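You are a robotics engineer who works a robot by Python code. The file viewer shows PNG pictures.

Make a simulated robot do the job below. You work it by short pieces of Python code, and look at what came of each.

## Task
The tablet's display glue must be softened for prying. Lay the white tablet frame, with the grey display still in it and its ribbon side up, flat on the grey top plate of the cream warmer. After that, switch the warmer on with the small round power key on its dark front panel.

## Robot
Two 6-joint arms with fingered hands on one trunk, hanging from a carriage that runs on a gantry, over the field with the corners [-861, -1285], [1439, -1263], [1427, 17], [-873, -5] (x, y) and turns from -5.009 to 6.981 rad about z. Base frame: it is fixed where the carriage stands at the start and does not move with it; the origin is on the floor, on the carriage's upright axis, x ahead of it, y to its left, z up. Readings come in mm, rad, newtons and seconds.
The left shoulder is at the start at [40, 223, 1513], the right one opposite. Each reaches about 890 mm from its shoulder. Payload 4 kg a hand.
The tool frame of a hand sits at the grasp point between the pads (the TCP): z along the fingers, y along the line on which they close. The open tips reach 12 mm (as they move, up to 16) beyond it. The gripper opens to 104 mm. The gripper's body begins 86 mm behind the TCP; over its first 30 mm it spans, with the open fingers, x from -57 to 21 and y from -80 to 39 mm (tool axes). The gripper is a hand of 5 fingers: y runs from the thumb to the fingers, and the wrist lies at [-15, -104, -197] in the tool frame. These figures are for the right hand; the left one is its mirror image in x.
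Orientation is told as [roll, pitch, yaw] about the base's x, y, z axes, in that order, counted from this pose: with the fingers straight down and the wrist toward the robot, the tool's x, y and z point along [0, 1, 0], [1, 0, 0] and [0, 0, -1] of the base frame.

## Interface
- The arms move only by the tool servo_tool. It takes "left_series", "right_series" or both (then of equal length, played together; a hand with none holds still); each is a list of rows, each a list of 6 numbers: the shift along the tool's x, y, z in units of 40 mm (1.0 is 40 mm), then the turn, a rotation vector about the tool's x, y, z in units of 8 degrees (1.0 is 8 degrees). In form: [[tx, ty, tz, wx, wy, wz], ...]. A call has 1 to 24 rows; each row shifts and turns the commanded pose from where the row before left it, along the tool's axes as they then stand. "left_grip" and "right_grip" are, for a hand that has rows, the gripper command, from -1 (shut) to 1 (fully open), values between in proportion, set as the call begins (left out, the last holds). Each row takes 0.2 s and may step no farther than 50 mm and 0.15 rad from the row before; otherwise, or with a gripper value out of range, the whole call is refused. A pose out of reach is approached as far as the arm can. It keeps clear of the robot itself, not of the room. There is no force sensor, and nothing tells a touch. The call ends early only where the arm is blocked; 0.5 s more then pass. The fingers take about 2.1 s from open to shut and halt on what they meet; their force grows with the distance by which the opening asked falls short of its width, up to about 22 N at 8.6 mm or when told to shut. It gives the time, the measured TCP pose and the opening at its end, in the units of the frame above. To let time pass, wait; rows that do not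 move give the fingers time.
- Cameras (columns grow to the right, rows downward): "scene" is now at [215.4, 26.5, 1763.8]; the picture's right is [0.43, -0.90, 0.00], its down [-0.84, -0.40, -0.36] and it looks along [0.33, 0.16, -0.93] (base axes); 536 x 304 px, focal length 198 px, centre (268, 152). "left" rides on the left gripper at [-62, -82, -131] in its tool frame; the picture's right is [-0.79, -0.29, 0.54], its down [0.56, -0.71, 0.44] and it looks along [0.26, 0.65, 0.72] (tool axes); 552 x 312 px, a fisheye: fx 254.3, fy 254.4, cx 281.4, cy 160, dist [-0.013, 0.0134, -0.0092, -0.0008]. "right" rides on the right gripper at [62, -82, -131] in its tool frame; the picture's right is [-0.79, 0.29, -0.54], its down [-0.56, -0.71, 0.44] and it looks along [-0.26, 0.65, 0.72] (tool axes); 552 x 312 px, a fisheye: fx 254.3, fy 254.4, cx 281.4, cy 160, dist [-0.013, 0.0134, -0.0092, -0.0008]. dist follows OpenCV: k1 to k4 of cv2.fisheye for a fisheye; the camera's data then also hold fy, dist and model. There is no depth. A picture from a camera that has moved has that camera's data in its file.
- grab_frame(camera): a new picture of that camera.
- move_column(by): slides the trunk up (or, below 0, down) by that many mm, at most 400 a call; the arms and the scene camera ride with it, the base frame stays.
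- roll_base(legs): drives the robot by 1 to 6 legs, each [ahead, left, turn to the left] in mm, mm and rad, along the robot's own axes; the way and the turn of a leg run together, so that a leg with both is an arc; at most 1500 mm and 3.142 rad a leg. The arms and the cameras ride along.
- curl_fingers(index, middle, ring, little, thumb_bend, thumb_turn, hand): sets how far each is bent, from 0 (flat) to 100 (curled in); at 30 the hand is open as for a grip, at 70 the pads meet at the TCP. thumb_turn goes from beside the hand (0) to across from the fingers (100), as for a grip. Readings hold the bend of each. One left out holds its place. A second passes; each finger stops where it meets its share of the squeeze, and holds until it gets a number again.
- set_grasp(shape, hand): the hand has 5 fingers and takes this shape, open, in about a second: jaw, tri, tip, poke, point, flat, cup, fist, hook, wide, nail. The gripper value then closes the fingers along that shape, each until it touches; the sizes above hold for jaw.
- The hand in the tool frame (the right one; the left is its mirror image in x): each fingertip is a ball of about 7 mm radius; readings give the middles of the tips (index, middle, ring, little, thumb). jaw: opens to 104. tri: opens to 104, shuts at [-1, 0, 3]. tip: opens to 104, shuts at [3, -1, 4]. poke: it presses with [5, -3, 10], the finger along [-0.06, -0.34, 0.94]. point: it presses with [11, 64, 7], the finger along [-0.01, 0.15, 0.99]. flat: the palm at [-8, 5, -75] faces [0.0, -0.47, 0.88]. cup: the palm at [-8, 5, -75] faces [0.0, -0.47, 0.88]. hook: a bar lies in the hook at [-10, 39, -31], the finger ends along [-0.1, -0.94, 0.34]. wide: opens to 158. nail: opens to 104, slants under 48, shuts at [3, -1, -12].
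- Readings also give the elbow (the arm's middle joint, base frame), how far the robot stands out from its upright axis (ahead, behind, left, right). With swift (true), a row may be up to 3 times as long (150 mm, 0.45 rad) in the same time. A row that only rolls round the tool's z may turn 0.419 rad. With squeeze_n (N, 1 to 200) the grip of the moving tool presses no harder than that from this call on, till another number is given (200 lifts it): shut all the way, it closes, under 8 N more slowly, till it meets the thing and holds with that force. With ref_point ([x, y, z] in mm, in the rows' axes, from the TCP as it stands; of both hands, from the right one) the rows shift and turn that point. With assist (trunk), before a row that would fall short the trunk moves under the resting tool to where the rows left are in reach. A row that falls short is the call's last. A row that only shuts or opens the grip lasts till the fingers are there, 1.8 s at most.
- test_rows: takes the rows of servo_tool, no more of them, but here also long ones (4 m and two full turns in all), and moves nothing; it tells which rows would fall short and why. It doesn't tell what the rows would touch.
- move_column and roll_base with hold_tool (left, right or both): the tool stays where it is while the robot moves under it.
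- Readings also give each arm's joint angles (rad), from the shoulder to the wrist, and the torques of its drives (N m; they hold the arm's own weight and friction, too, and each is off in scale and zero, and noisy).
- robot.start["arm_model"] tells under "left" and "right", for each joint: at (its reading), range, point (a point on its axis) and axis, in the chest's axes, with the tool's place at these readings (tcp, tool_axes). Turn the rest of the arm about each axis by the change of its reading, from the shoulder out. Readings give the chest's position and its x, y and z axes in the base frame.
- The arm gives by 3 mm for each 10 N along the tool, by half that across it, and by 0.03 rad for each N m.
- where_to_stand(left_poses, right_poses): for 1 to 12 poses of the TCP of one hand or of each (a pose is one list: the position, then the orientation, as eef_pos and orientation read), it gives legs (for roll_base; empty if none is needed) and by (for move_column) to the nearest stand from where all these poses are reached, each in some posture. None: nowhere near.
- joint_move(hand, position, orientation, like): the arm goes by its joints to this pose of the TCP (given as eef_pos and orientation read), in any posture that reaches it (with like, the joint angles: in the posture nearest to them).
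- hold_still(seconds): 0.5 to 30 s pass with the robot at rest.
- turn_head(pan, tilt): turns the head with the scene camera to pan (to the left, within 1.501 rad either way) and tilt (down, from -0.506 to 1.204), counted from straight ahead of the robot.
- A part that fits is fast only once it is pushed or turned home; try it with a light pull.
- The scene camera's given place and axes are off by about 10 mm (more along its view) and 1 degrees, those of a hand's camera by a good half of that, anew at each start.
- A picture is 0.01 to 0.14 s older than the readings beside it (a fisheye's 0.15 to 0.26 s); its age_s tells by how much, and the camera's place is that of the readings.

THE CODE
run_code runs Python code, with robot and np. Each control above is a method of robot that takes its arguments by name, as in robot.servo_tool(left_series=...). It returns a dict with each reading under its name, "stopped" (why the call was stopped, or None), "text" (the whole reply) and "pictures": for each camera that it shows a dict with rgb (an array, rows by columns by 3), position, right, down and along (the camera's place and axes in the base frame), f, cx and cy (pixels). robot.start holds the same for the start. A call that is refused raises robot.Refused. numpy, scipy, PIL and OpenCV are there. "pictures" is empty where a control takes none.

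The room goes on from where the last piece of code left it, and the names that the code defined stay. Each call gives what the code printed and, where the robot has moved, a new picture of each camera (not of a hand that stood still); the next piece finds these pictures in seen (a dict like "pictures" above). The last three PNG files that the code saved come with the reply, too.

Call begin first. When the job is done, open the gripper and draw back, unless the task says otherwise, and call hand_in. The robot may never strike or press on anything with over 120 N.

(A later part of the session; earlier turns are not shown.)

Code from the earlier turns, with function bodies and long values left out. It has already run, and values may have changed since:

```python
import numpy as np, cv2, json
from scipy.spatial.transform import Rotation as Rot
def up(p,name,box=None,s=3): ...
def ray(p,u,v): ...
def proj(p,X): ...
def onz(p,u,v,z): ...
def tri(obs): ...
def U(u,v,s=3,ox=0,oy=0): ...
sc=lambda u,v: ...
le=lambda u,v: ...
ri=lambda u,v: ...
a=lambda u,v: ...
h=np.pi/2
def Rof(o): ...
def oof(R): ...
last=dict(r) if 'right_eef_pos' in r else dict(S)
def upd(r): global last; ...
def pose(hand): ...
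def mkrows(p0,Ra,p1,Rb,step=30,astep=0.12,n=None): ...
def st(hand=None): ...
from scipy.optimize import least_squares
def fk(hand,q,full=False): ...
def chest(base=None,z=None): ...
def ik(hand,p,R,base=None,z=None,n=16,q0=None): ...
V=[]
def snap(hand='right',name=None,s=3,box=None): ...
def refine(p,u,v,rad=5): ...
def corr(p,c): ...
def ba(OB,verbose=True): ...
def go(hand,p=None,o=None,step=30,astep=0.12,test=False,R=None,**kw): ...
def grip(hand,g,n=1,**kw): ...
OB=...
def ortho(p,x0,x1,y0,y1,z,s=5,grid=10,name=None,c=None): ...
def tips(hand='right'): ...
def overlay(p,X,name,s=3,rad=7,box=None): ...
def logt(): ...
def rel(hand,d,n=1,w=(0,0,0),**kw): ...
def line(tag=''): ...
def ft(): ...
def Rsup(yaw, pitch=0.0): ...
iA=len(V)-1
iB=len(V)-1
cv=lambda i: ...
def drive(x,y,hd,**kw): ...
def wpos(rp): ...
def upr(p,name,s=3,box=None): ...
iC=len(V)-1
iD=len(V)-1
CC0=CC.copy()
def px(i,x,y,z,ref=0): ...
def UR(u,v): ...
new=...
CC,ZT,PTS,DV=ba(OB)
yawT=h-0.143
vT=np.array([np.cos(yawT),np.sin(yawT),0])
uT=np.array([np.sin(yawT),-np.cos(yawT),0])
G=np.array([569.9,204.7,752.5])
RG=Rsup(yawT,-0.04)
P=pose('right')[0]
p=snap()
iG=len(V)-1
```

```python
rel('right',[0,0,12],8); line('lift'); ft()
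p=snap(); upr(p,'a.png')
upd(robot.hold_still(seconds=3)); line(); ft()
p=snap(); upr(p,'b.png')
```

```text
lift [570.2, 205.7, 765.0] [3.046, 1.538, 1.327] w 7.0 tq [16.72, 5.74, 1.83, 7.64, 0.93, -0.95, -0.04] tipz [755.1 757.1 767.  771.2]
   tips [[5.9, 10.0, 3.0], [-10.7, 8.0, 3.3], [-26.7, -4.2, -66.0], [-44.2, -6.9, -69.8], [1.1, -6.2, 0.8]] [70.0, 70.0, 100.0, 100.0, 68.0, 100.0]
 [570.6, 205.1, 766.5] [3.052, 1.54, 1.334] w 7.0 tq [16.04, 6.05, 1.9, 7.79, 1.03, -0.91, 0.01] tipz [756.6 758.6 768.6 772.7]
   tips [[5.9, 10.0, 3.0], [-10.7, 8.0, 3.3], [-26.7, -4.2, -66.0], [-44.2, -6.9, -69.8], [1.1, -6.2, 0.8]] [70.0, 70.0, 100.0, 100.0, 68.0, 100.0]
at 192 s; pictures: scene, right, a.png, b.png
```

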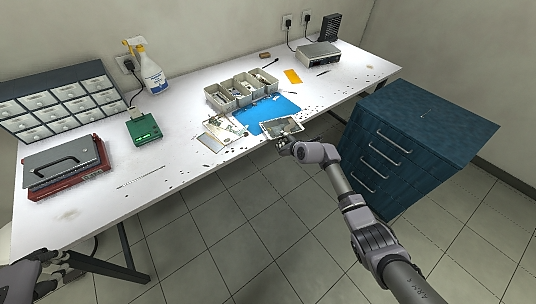

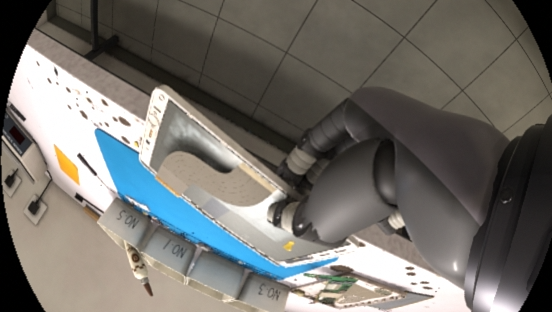

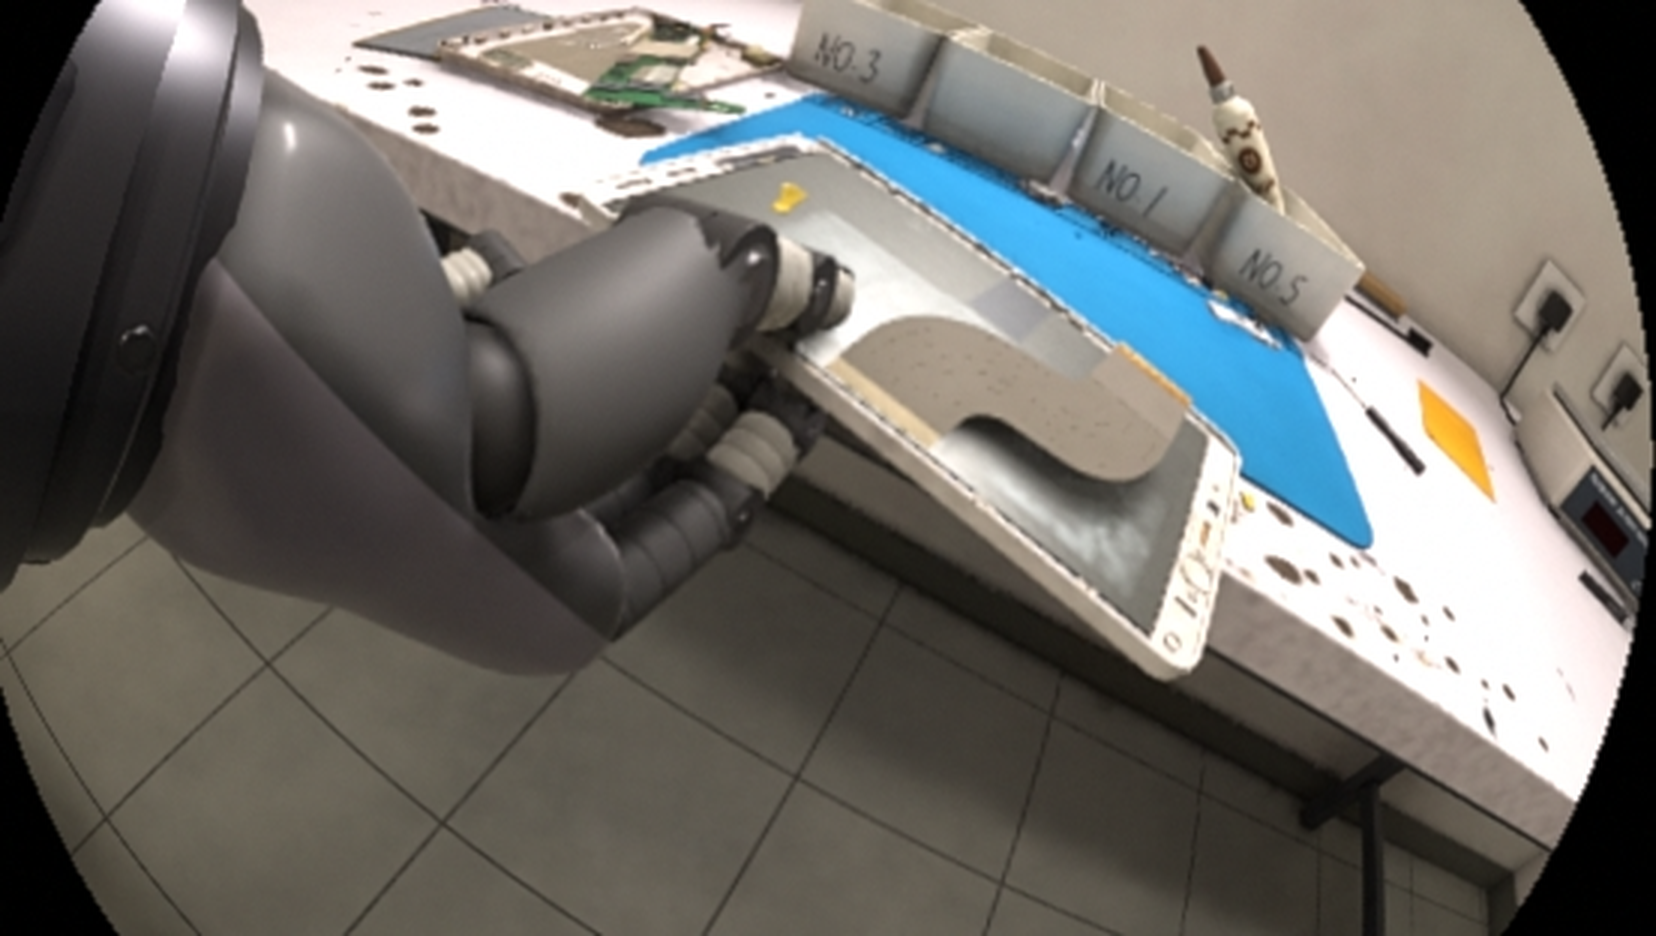

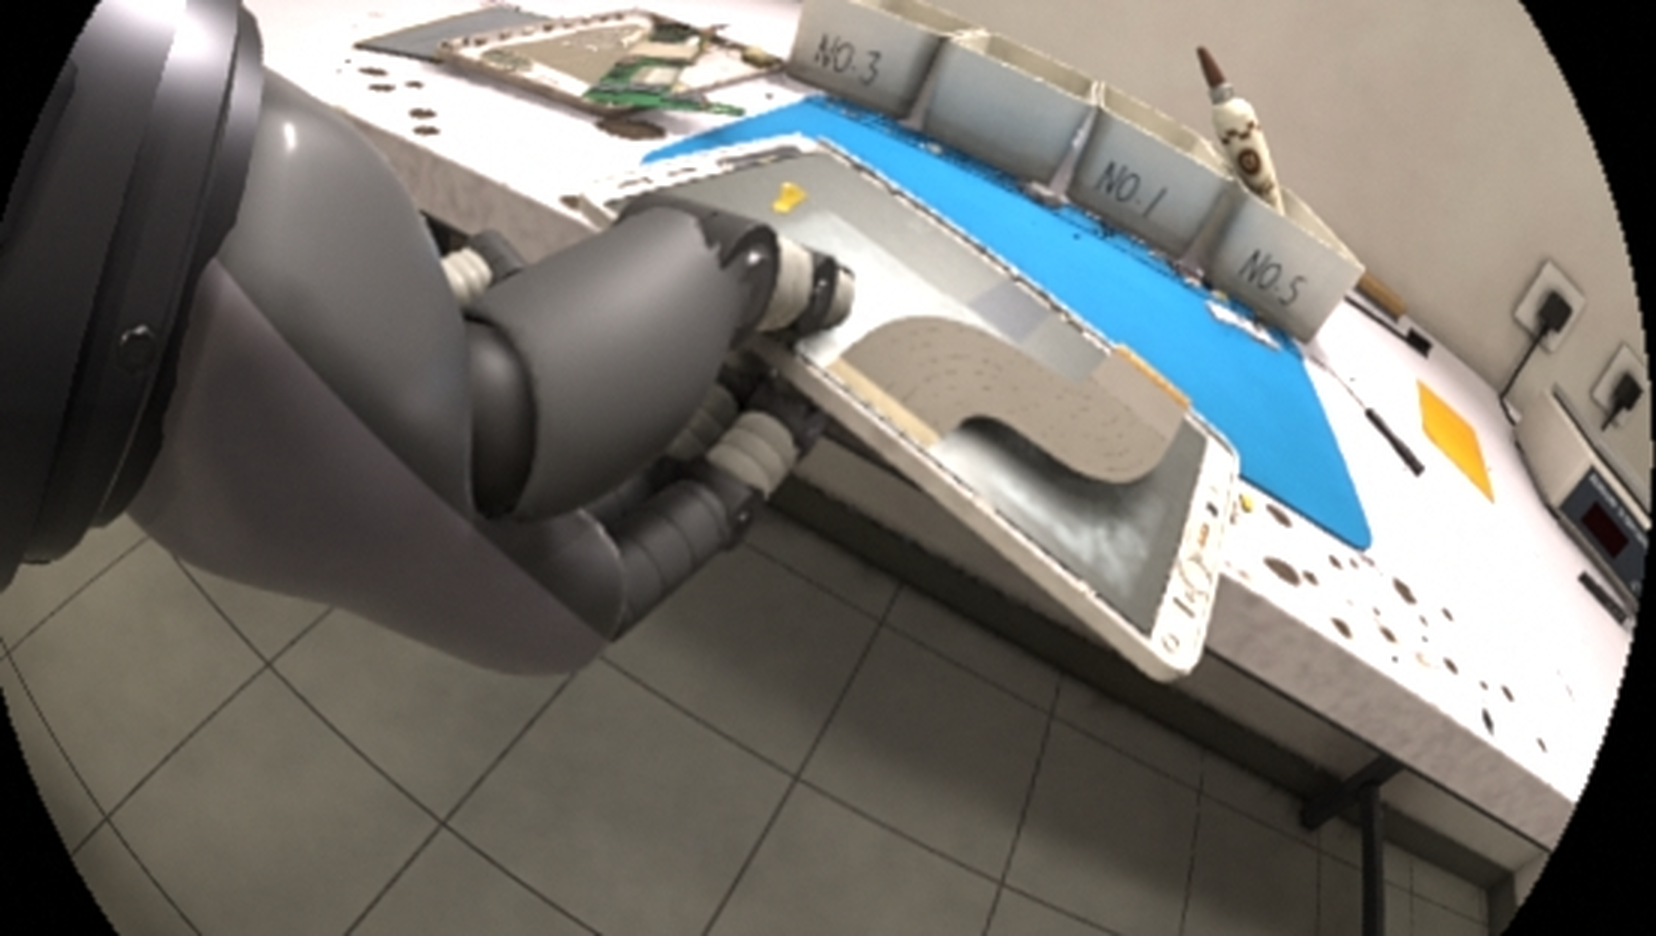

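```python
# tablet model: origin at the centre of the display face, x long side, y across, z up
TM={'NR':(77.5,-50.5,0),'FR':(77.5,50.5,0),'FL':(-77.5,50.5,0),'NL':(-77.5,-50.5,0),'rL':(-9,-50.3,0),'rR':(17.5,-50.3,0)}
def tpose(p,obs,x0=None):
    q=corr(p,CC); ks=list(obs); M=np.array([TM[k] for k in ks],float); uv=np.array([obs[k] for k in ks])
    P,R=p['tcp']
    if x0 is None: x0=np.r_[0,0,np.arctan2(R[1,0],R[0,0]),P+R@[22,-2,37]]
    f=lambda x:(proj(q,M@Rot.from_euler('xyz',x[:3]).as_matrix().T+x[3:])-uv).ravel()
    s=least_squares(f,x0); Rt=Rot.from_euler('xyz',s.x[:3]).as_matrix()
    print('rot',s.x[:3],'pos',s.x[3:],'rms',np.sqrt((s.fun**2).mean()).round(2),'in tool',R.T@(s.x[3:]-P))
    C=np.array([[-91,-53.5,-4.5],[91,-53.5,-4.5],[91,58,-4.5],[-91,58,-4.5]])@Rt.T+s.x[3:]
    print('bottom corners NL NR FR FL\n',C.round(1)); return s.x,Rt,C
URd=lambda d:{k:UR(*v) for k,v in d.items()}
tpose(V[iG],URd(dict(NR=(1173,617),FR=(1231,408),FL=(815,152),rL=(826,364),rR=(934,434))))
tpose(V[-1],URd(dict(NR=(1149,639),FR=(1208,434),FL=(818,151),rL=(828,368),rR=(930,449))))
grip('right',-1,squeeze_n=200); line(); ft()
rel('right',[0,0,14],8); line('lift'); ft()
p=snap(); upr(p,'a.png')
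```

```text
rot [ 0.037  0.02  -0.135] pos [598.388 237.394 758.642] rms 1.0 in tool [23.244 -4.669 34.42 ]
bottom corners NL NR FR FL
 [[500.9 196.9 754. ]
 [681.2 172.3 750.4]
 [696.3 282.7 754.5]
 [516.  307.3 758.1]]
rot [ 0.     0.101 -0.131] pos [597.819 236.91  766.021] rms 0.89 in tool [22.257  1.628 35.426]
bottom corners NL NR FR FL
 [[500.6 195.8 770.7]
 [680.1 172.1 752.4]
 [694.7 282.6 752.4]
 [515.2 306.3 770.7]]
 [570.6, 205.0, 766.4] [3.063, 1.539, 1.34] w 4.7 tq [16.07, 5.77, 1.87, 7.47, 1.0, -1.1, 0.08] tipz [758.1 759.4 768.4 772.3]
   tips [[5.8, 8.4, 2.9], [-10.1, 7.1, 2.9], [-26.7, -4.2, -66.0], [-44.2, -6.9, -69.8], [0.2, -5.9, 1.6]] [70.0, 70.0, 100.0, 100.0, 69.0, 100.0]
lift [569.1, 205.3, 777.4] [3.094, 1.541, 1.375] w 4.7 tq [17.21, 6.38, 2.02, 7.61, 0.99, -1.14, 0.03] tipz [769.1 770.4 779.6 784.6]
   tips [[5.8, 8.4, 2.9], [-10.1, 7.1, 2.9], [-26.7, -4.2, -66.0], [-44.2, -6.9, -69.8], [0.5, -7.2, 1.7]] [70.0, 70.0, 100.0, 100.0, 69.0, 100.0]
at 195 s; pictures: scene, right, a.png
```

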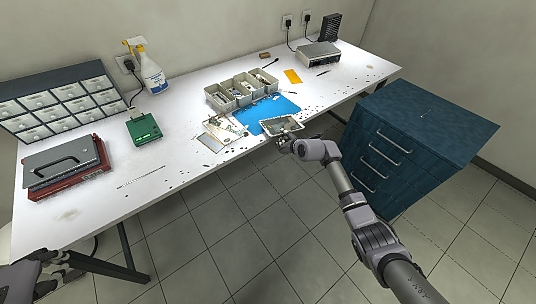

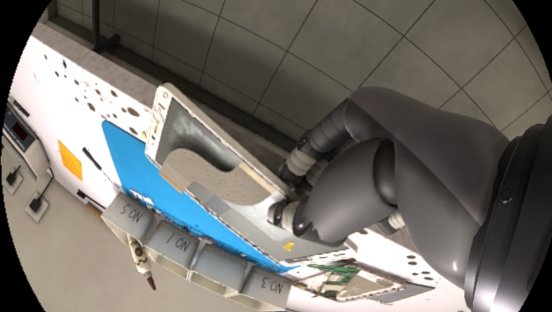

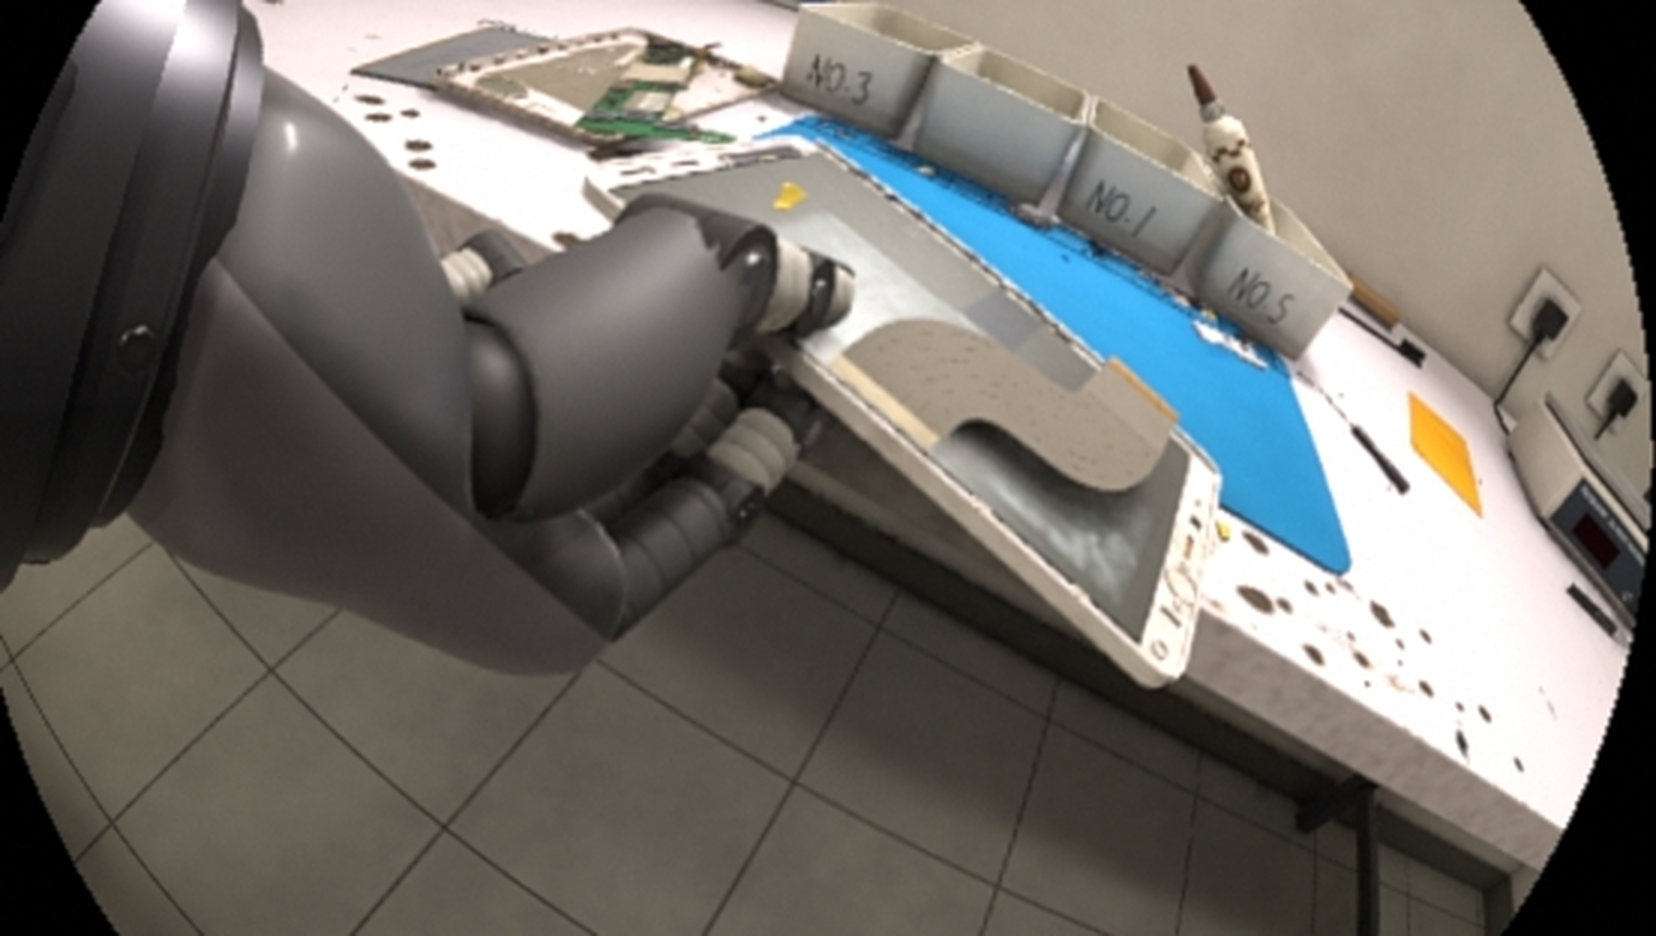

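```python
tpose(V[-1],URd(dict(NR=(1138,648),FR=(1192,449),FL=(819,153),rL=(829,367),rR=(926,451))))
pa=V[-1]
rel('right',[0,0,10],6); line('lift'); ft()
upd(robot.hold_still(seconds=4)); line(); ft()
p=snap(); upr(p,'a.png')
```

```text
rot [-0.037  0.145 -0.134] pos [600.482 239.103 776.848] rms 0.76 in tool [26.045  1.722 38.033]
bottom corners NL NR FR FL
 [[503.7 198.  787.5]
 [682.2 174.  761.2]
 [696.5 284.5 757.1]
 [518.  308.5 783.4]]
lift [570.8, 204.7, 788.2] [3.088, 1.54, 1.367] w 4.7 tq [15.89, 6.07, 1.84, 8.17, 0.88, -1.1, 0.07] tipz [779.9 781.2 790.3 795.4]
   tips [[5.8, 8.4, 2.9], [-10.1, 7.1, 2.9], [-26.7, -4.2, -66.0], [-44.2, -6.9, -69.8], [0.5, -7.2, 1.7]] [70.0, 70.0, 100.0, 100.0, 69.0, 100.0]
 [570.6, 204.6, 788.2] [3.089, 1.541, 1.37] w 4.5 tq [16.3, 6.28, 1.39, 8.05, 0.94, -1.15, 0.08] tipz [779.9 781.2 790.4 795.4]
   tips [[5.8, 8.4, 2.9], [-10.1, 7.1, 2.9], [-26.7, -4.2, -66.0], [-44.2, -6.9, -69.8], [0.5, -7.2, 1.7]] [70.0, 70.0, 100.0, 100.0, 69.0, 100.0]
at 202 s; pictures: scene, right, a.png
```

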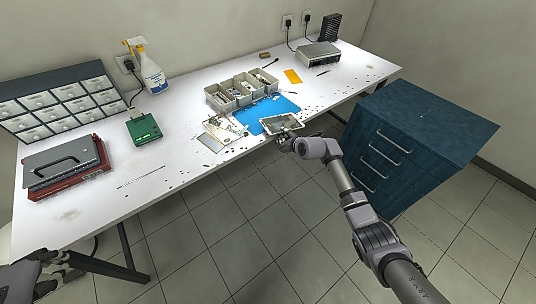

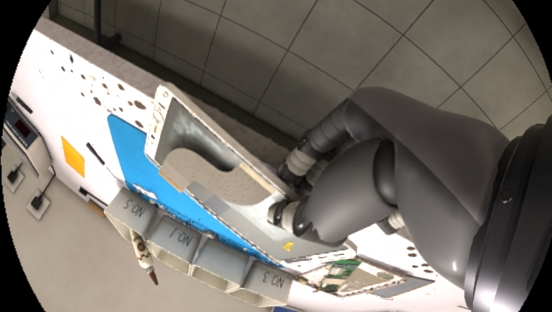

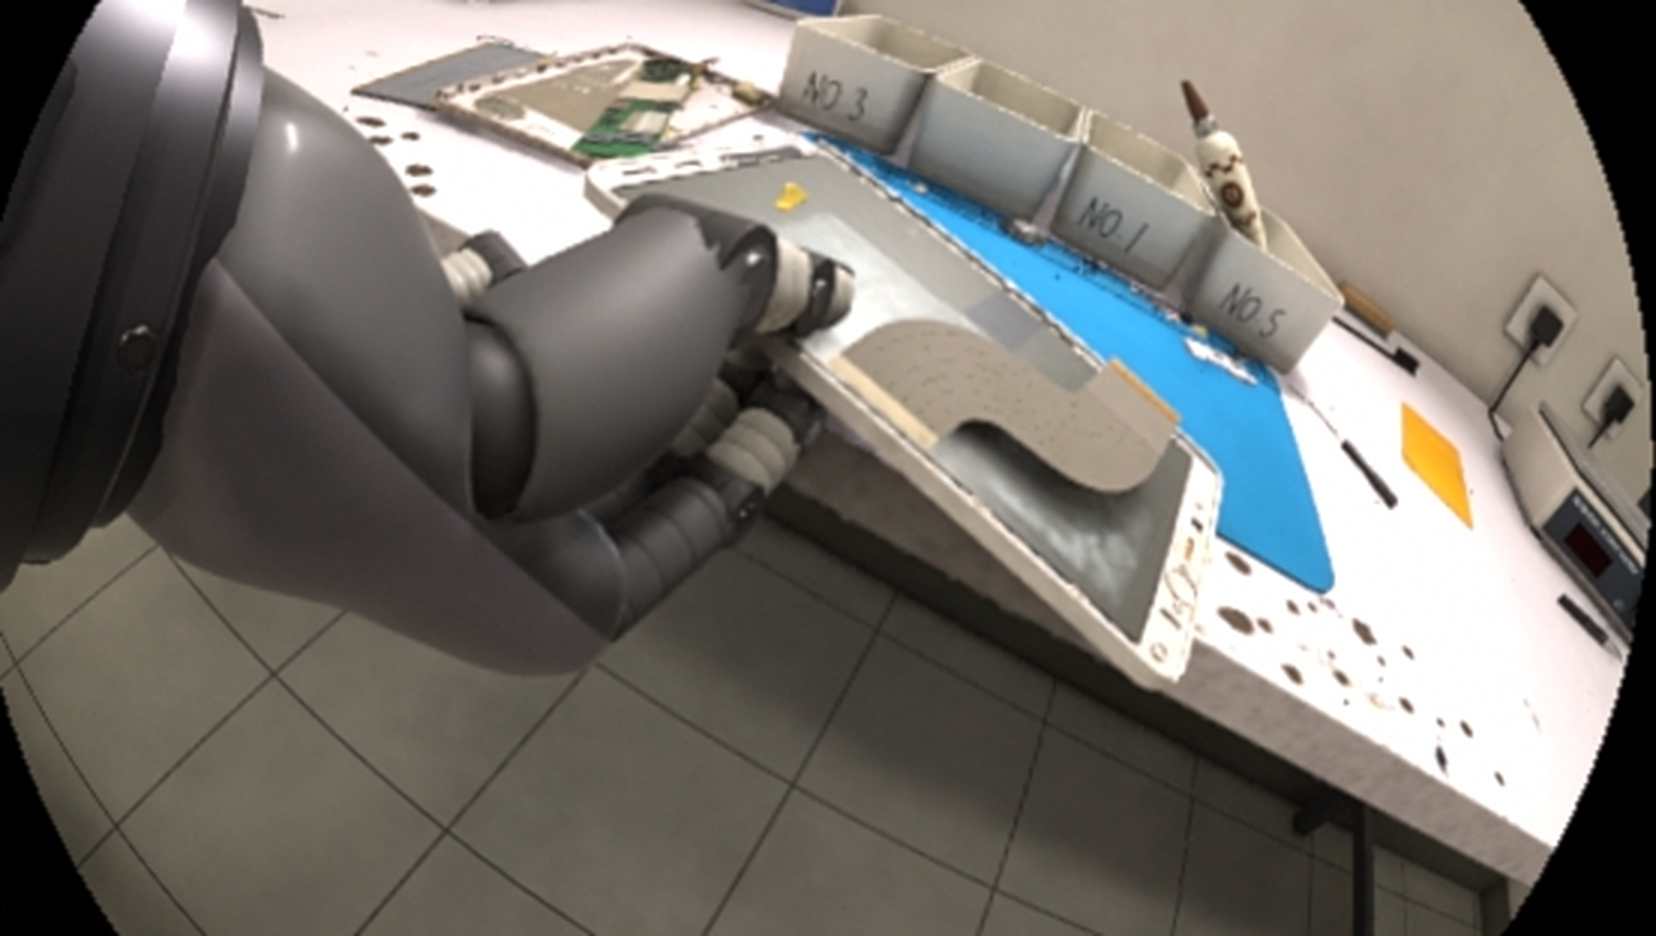

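```python
w=-0.14*vT+0.04*uT
rel('right',[0,0,15],8,w=w); line()
r=upd(robot.move_column(by=70)); st('right')
b=last['robot x, y, heading']
drive(b[0],b[1]+80,b[2]); st('right')
p=snap(); upr(p,'a.png')
```

```text
[570.2, 205.7, 804.6] [2.043, 1.412, 0.325] w 4.5 tq [16.04, 5.85, 1.54, 8.09, 0.82, -1.13, 0.04] tipz [797.3 796.4 800.2 811.9]
right [569.5, 204.7, 872.1] [2.042, 1.413, 0.322] w 4.6 q [0.531, 0.387, 0.0, 1.22, -2.7, 0.773, -0.286] elb [464.9, -299.4, 920.4]
t 204.9 base [72.5, -455.3, 1.373] chest [73.8, -456.8, 1179.8]
right [569.6, 285.6, 874.1] [2.05, 1.411, 0.334] w 4.8 q [0.531, 0.387, 0.0, 1.22, -2.7, 0.773, -0.286] elb [463.6, -219.1, 918.4]
t 206.3 base [70.6, -379.4, 1.376] chest [72.5, -375.6, 1179.6]
at 207 s; pictures: scene, right, left, a.png
```

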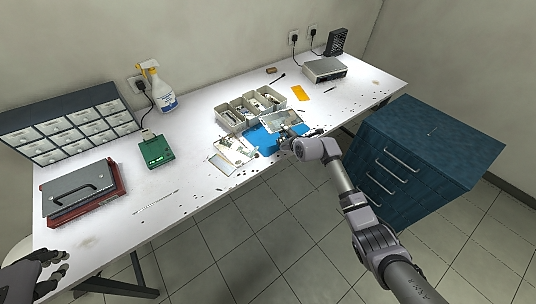

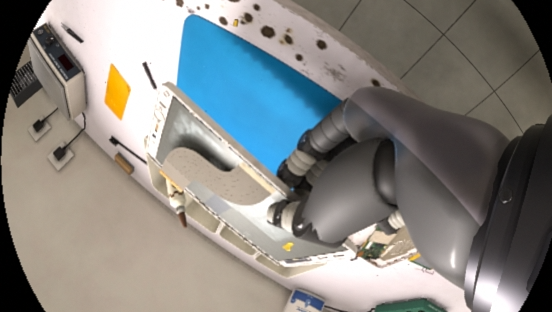

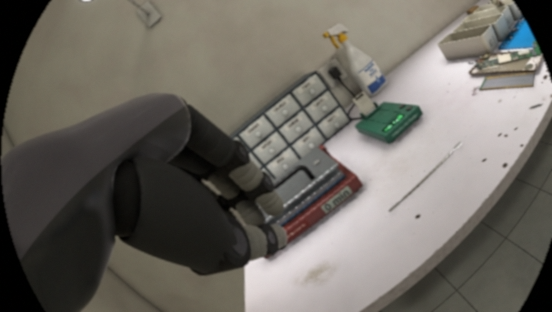

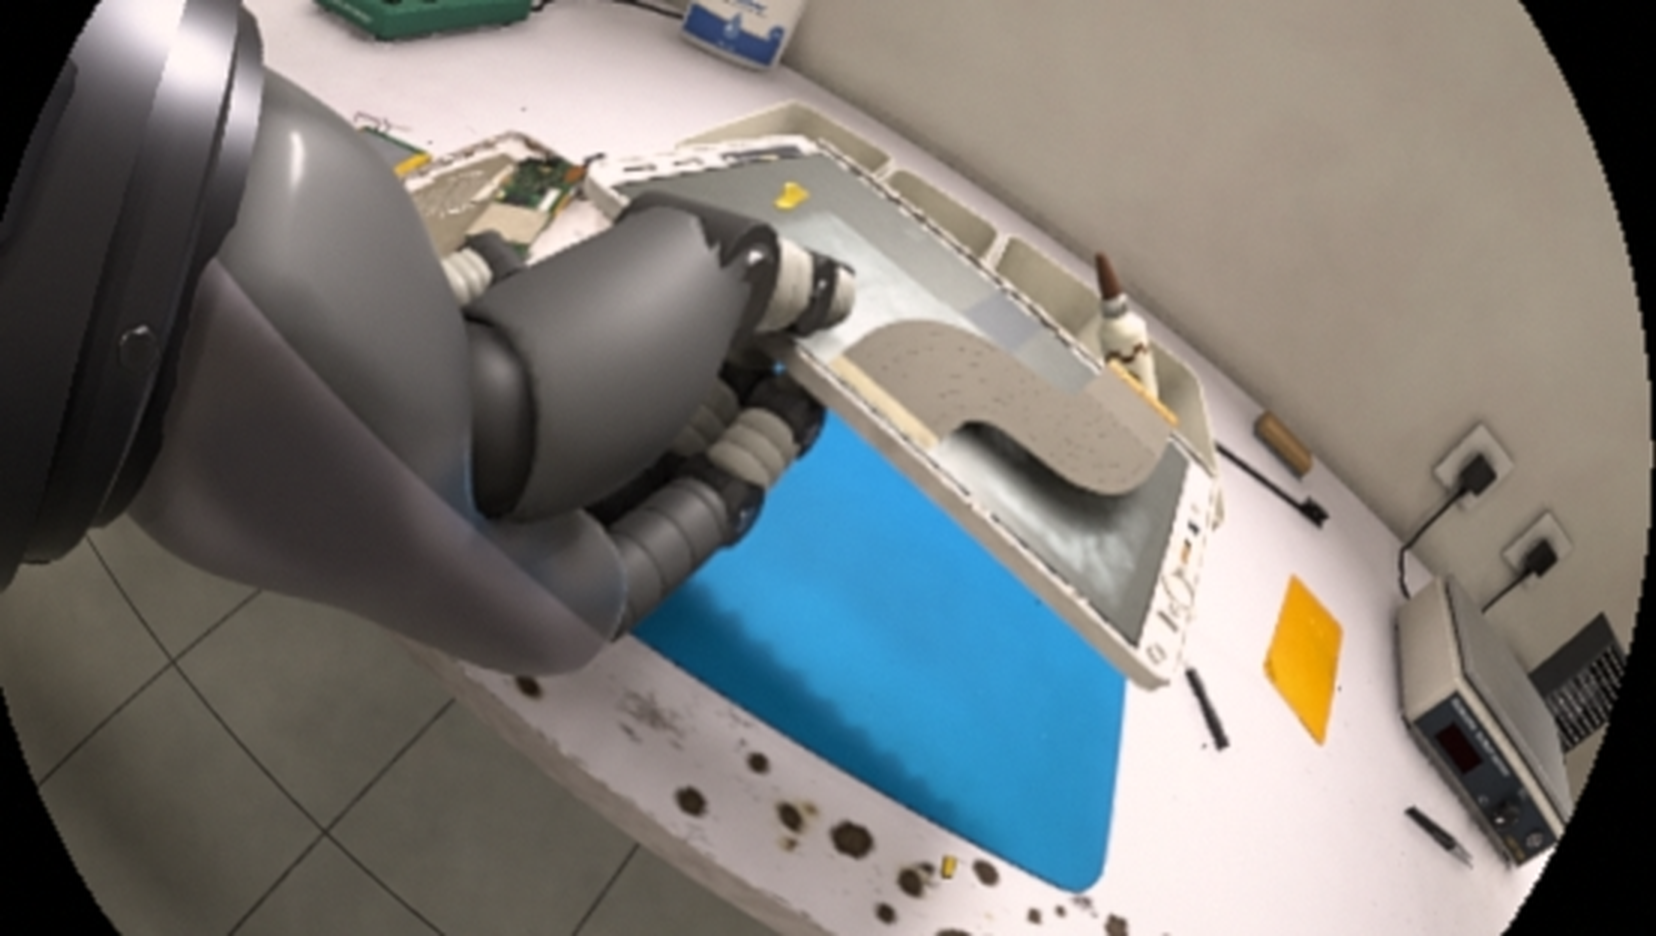

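```python
drive(490,-330,last['robot x, y, heading'][2]); st('right'); ft()
drive(490,-300,1.22); st('right')
drive(527,-160,1.22); st()
r=upd(robot.turn_head(pan=-0.45,tilt=0.85))
p=snap(); upr(p,'a.png'); print(pose('right')[1])
```

```text
right [985.2, 334.7, 874.1] [2.045, 1.412, 0.329] w 4.4 q [0.531, 0.387, 0.0, 1.22, -2.7, 0.775, -0.284] elb [878.1, -170.1, 918.7]
t 210.0 base [489.8, -324.9, 1.375] chest [488.8, -326.0, 1178.9]
   tips [[5.6, 8.1, 3.2], [-10.5, 7.3, 3.1], [-26.7, -4.2, -66.0], [-44.2, -6.9, -69.8], [0.3, -6.6, 1.5]] [70.0, 70.0, 100.0, 100.0, 69.0, 100.0]
right [1083.3, 273.6, 872.8] [2.043, 1.415, 0.172] w 4.0 q [0.531, 0.387, 0.0, 1.22, -2.7, 0.773, -0.284] elb [894.8, -207.8, 923.5]
t 211.9 base [488.4, -299.4, 1.221] chest [488.3, -301.6, 1179.9]
left [386.5, 414.4, 938.8] [-0.001, -0.55, 1.222] w 3.7 q [-0.086, 0.459, 0.0, 2.381, 0.147, -1.075, 0.372] elb [190.2, 8.1, 872.4]
right [1120.7, 415.9, 874.5] [2.052, 1.411, 0.179] w 4.5 q [0.531, 0.387, 0.0, 1.22, -2.7, 0.773, -0.284] elb [938.0, -68.6, 920.2]
t 213.7 base [530.4, -162.4, 1.224] chest [527.8, -160.7, 1179.2]
[[ 0.944  0.154  0.291]
 [-0.299  0.027  0.954]
 [ 0.139 -0.988  0.071]]
at 215 s; pictures: scene, right, left, a.png
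```

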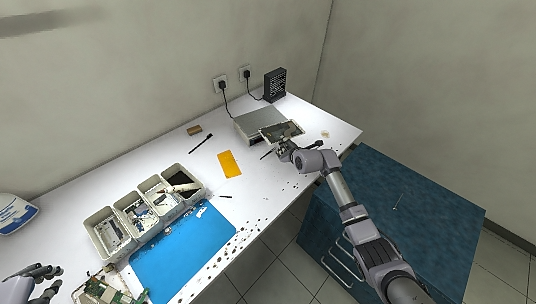

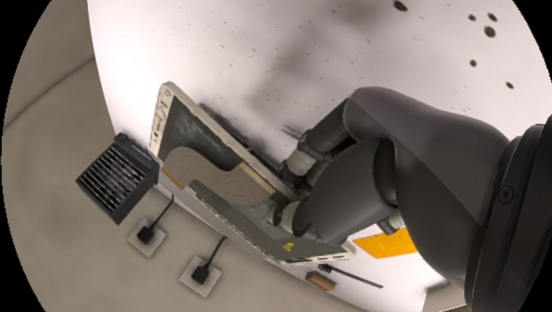

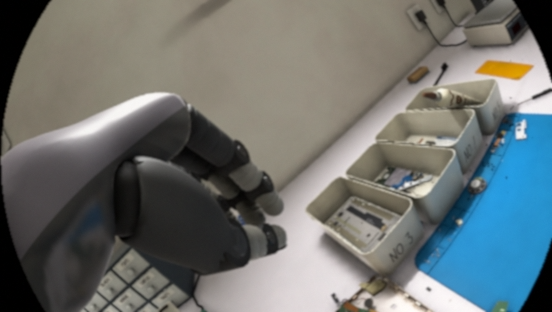

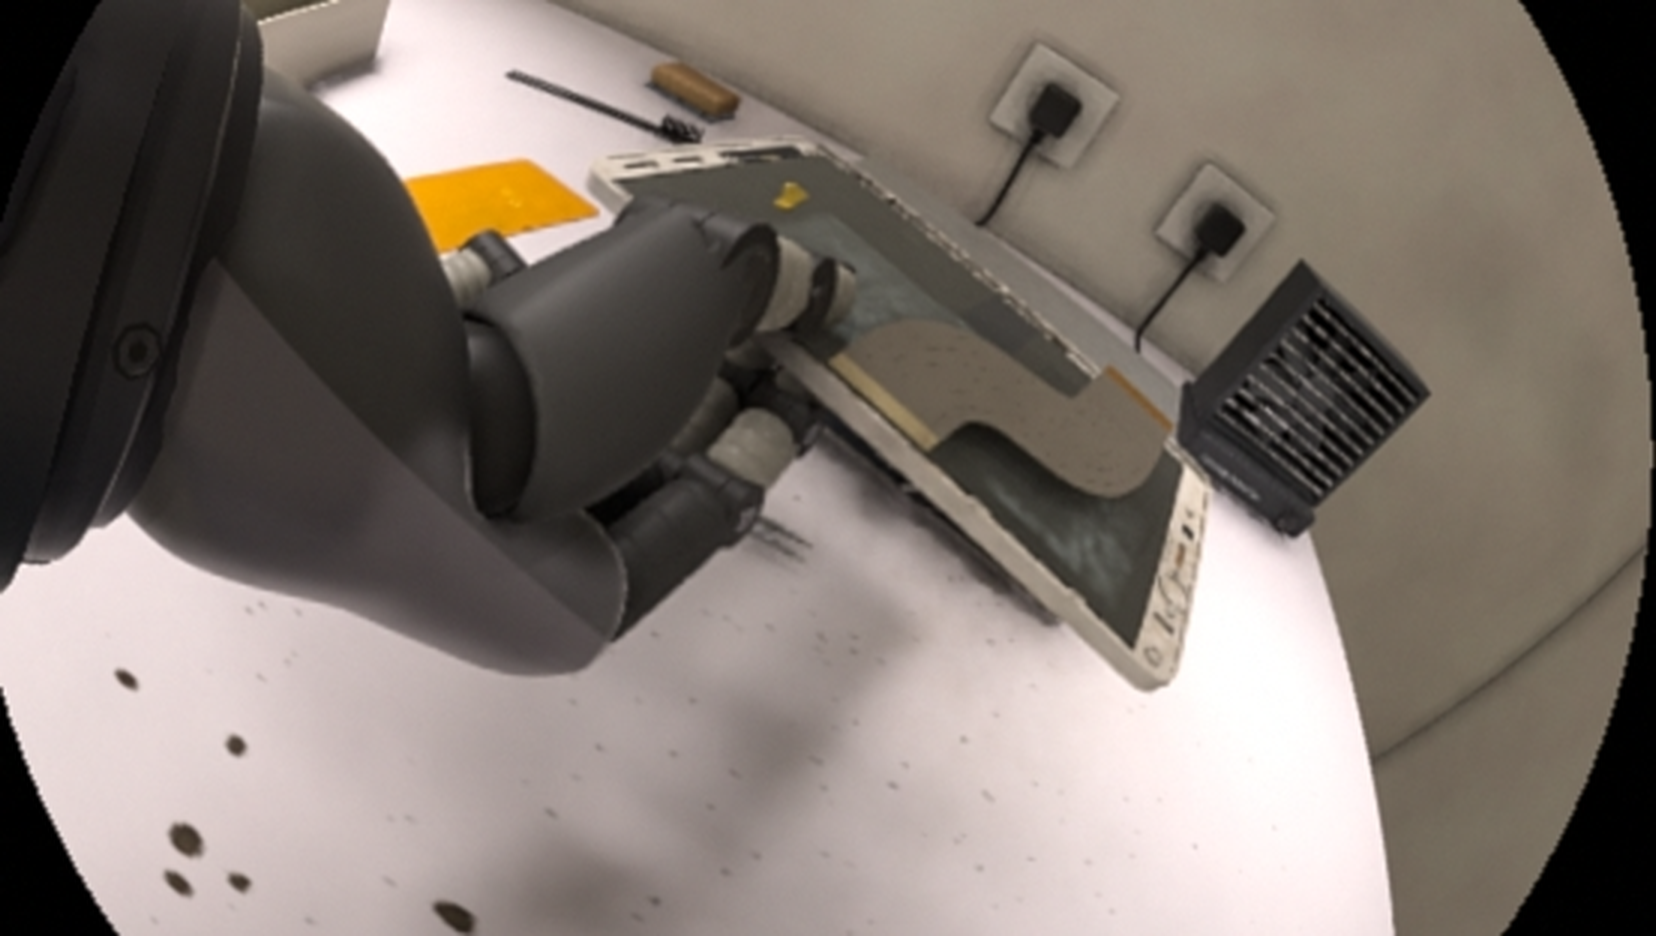

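```python
p=V[-1]
for k,uv in dict(s11=(454,916),w1=(1068,168),w2=(1211,161)).items(): print(k,proj(corr(p,CC),PTS[k])[0]-UR(*uv))
x,Rt,C=tpose(p,URd(dict(NR=(1132,650),FR=(1179,460),FL=(820,154),rL=(829,367),rR=(923,453))))
ap=-0.232; uP=np.array([np.cos(ap),np.sin(ap),0]); vP=np.array([-np.sin(ap),np.cos(ap),0]); FM=np.array([1170.9,540.05,823.3])
P,R=pose('right'); Rrel=Rt.T@R; prel=Rt.T@(P-x[3:]); print('TCP in tablet',prel)
Rdes=Rot.from_euler('z',ap).as_matrix()@Rrel
go('right',P+[0,0,0],R=Rdes,astep=0.02); st('right')
b=last['robot x, y, heading']; P=pose('right')[0]
T=FM-22*vP+prel[0]*uP; print(T)
drive(b[0]+T[0]-P[0]-2,b[1]+T[1]-P[1]-8,b[2]); st('right')
p=snap(); upr(p,'a.png'); up(robot.grab_frame(camera='scene')['pictures']['scene'],'b.png',(200,90,340,190),8)
```

```text
s11 [-0.72  0.05]
w1 [ 0.286 -0.618]
w2 [ 1.546 -0.241]
rot [-0.028  0.035 -0.287] pos [1152.97   443.15   875.143] rms 0.31 in tool [23.527  3.779 36.658]
bottom corners NL NR FR FL
 [[1050.5  417.5  875.3]
 [1224.9  366.1  868.9]
 [1256.4  473.   865.9]
 [1081.9  524.4  872.3]]
TCP in tablet [-24.086 -36.271  -3.991]
right [1121.0, 414.9, 873.6] [2.104, 1.369, 0.285] w 4.5 q [0.518, 0.4, 0.0, 1.196, -2.618, 0.712, -0.398] elb [939.4, -73.1, 918.1]
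t 216.5 base [530.5, -162.1, 1.224] chest [527.9, -161.2, 1179.2]
[1142.401  524.177  823.3  ]
right [1137.9, 514.6, 873.9] [2.106, 1.37, 0.285] w 4.5 q [0.518, 0.4, 0.0, 1.194, -2.62, 0.712, -0.398] elb [957.3, 25.9, 921.0]
t 218.2 base [543.4, -60.4, 1.222] chest [545.9, -61.7, 1180.1]
at 219 s; pictures: scene, right, left, a.png, b.png
```

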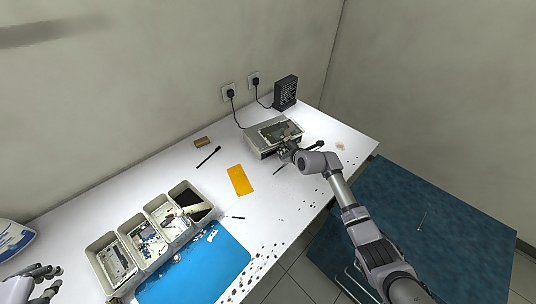

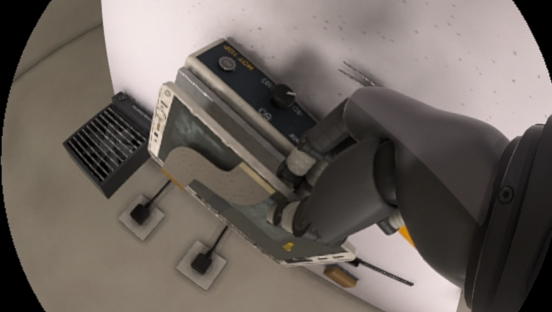

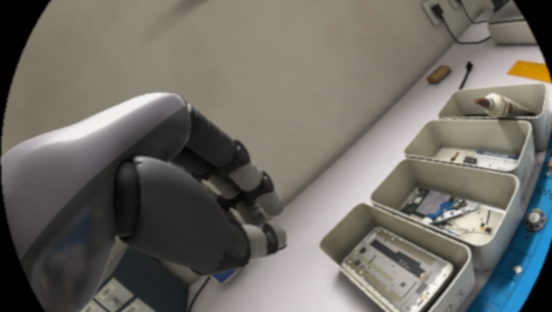

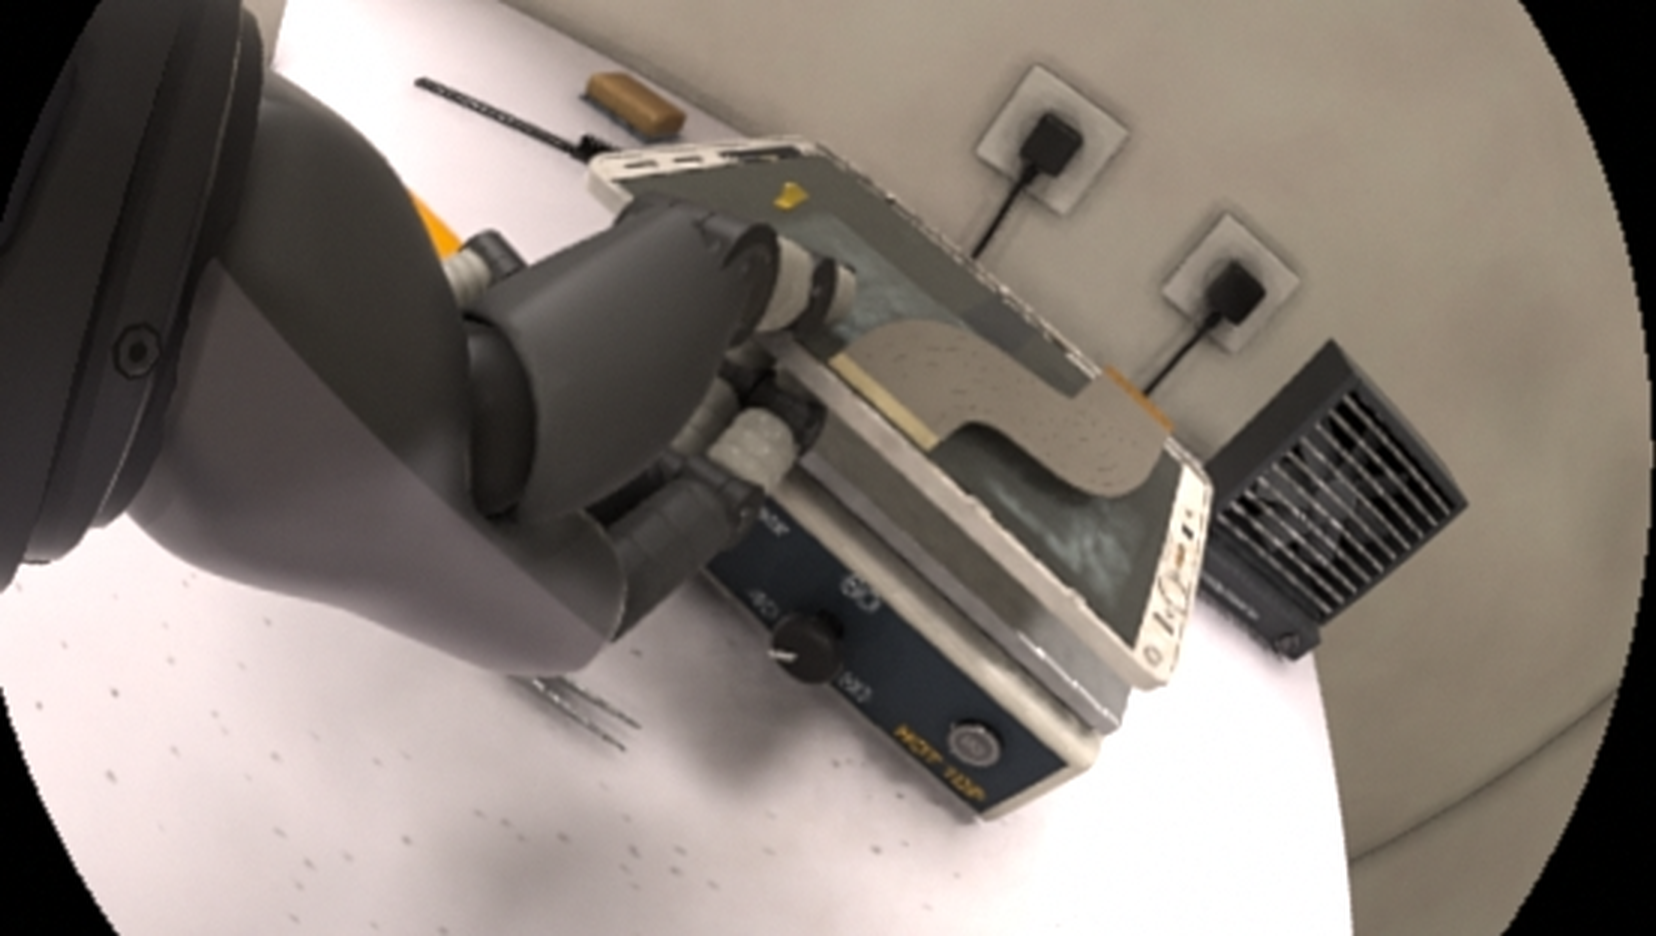

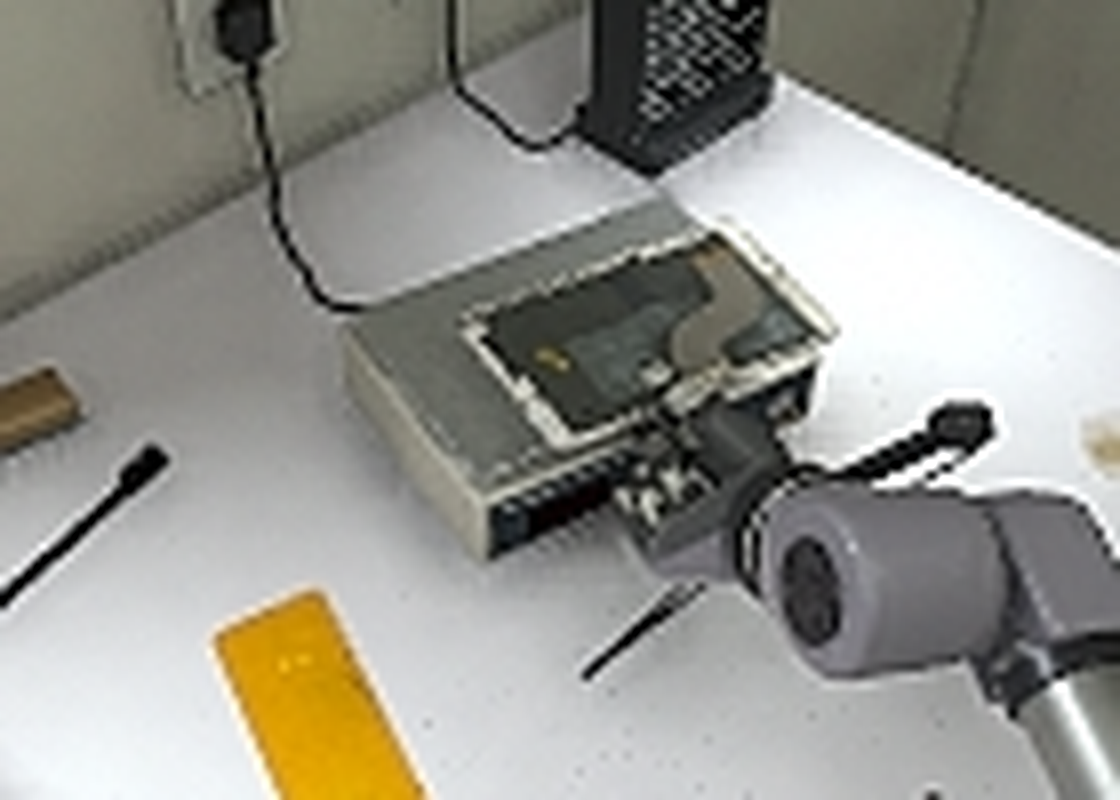

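```python
p=V[-1]
for k,uv in dict(key=(973,744),nBR=(985,812),nTR=(1065,766),pFR=(1122,727),knob=(804,650)).items(): print(k,proj(corr(p,CC),PTS[k])[0]-UR(*uv))
x,Rt,C=tpose(p,URd(dict(NR=(1132,650),FR=(1181,459),FL=(820,154),rL=(829,367),rR=(924,452))))
def wl(X): 
    X=np.atleast_2d(X)-FM; return np.c_[X@uP,X@vP,X[:,2]].round(1)
print(wl(C)); print(wl(pose('right')[0]))
P=pose('right')[0]
rel('right',np.r_[(T-P)[:2],-12],4); line(); print(wl(tips()))
rel('right',[0,0,-26],10); line(); print(wl(tips())); st('right')
p=snap(); upr(p,'a.png')
```

```text
key [-0.327 -0.489]
nBR [0.869 0.411]
nTR [-0.851  0.981]
pFR [-0.221  0.731]
knob [-0.589 -0.2  ]
rot [ 0.005 -0.001 -0.235] pos [1169.875  545.518  875.947] rms 0.42 in tool [22.994  5.848 37.677]
bottom corners NL NR FR FL
 [[1068.9  514.7  871.1]
 [1245.9  472.3  871.3]
 [1271.9  580.7  871.8]
 [1094.9  623.1  871.7]]
[[-93.4 -48.1  47.8]
 [ 88.6 -48.7  48. ]
 [ 88.9  62.8  48.5]
 [-93.1  63.4  48.4]]
[[-26.3 -32.4  50.6]]
 [1144.8, 524.4, 861.9] [2.108, 1.369, 0.286] w 4.3 tq [16.55, 5.39, 1.4, 7.56, 0.89, -1.23, -0.01] tipz [854.8 854.2 854.6 868.6]
[[-14.7 -17.9  31.5]
 [-30.4 -17.2  30.9]
 [-49.5 -86.6  31.3]
 [-67.2 -90.1  30.6]
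 [-22.6 -20.4  45.3]]
 [1144.5, 525.0, 835.8] [2.108, 1.369, 0.286] w 4.3 tq [16.43, 5.06, 2.02, 7.96, 0.97, -1.3, 0.03] tipz [828.7 828.1 828.5 842.5]
[[-15.1 -17.3   5.4]
 [-30.8 -16.7   4.8]
 [-49.9 -86.    5.2]
 [-67.7 -89.6   4.5]
 [-23.1 -19.9  19.2]]
right [1144.5, 525.0, 835.8] [2.108, 1.369, 0.286] w 4.3 q [0.545, 0.361, 0.0, 1.023, -2.564, 0.581, -0.515] elb [952.9, 37.3, 920.4]
t 222.4 base [543.4, -60.2, 1.222] chest [546.3, -60.9, 1179.1]
at 223 s; pictures: scene, right, a.png
```

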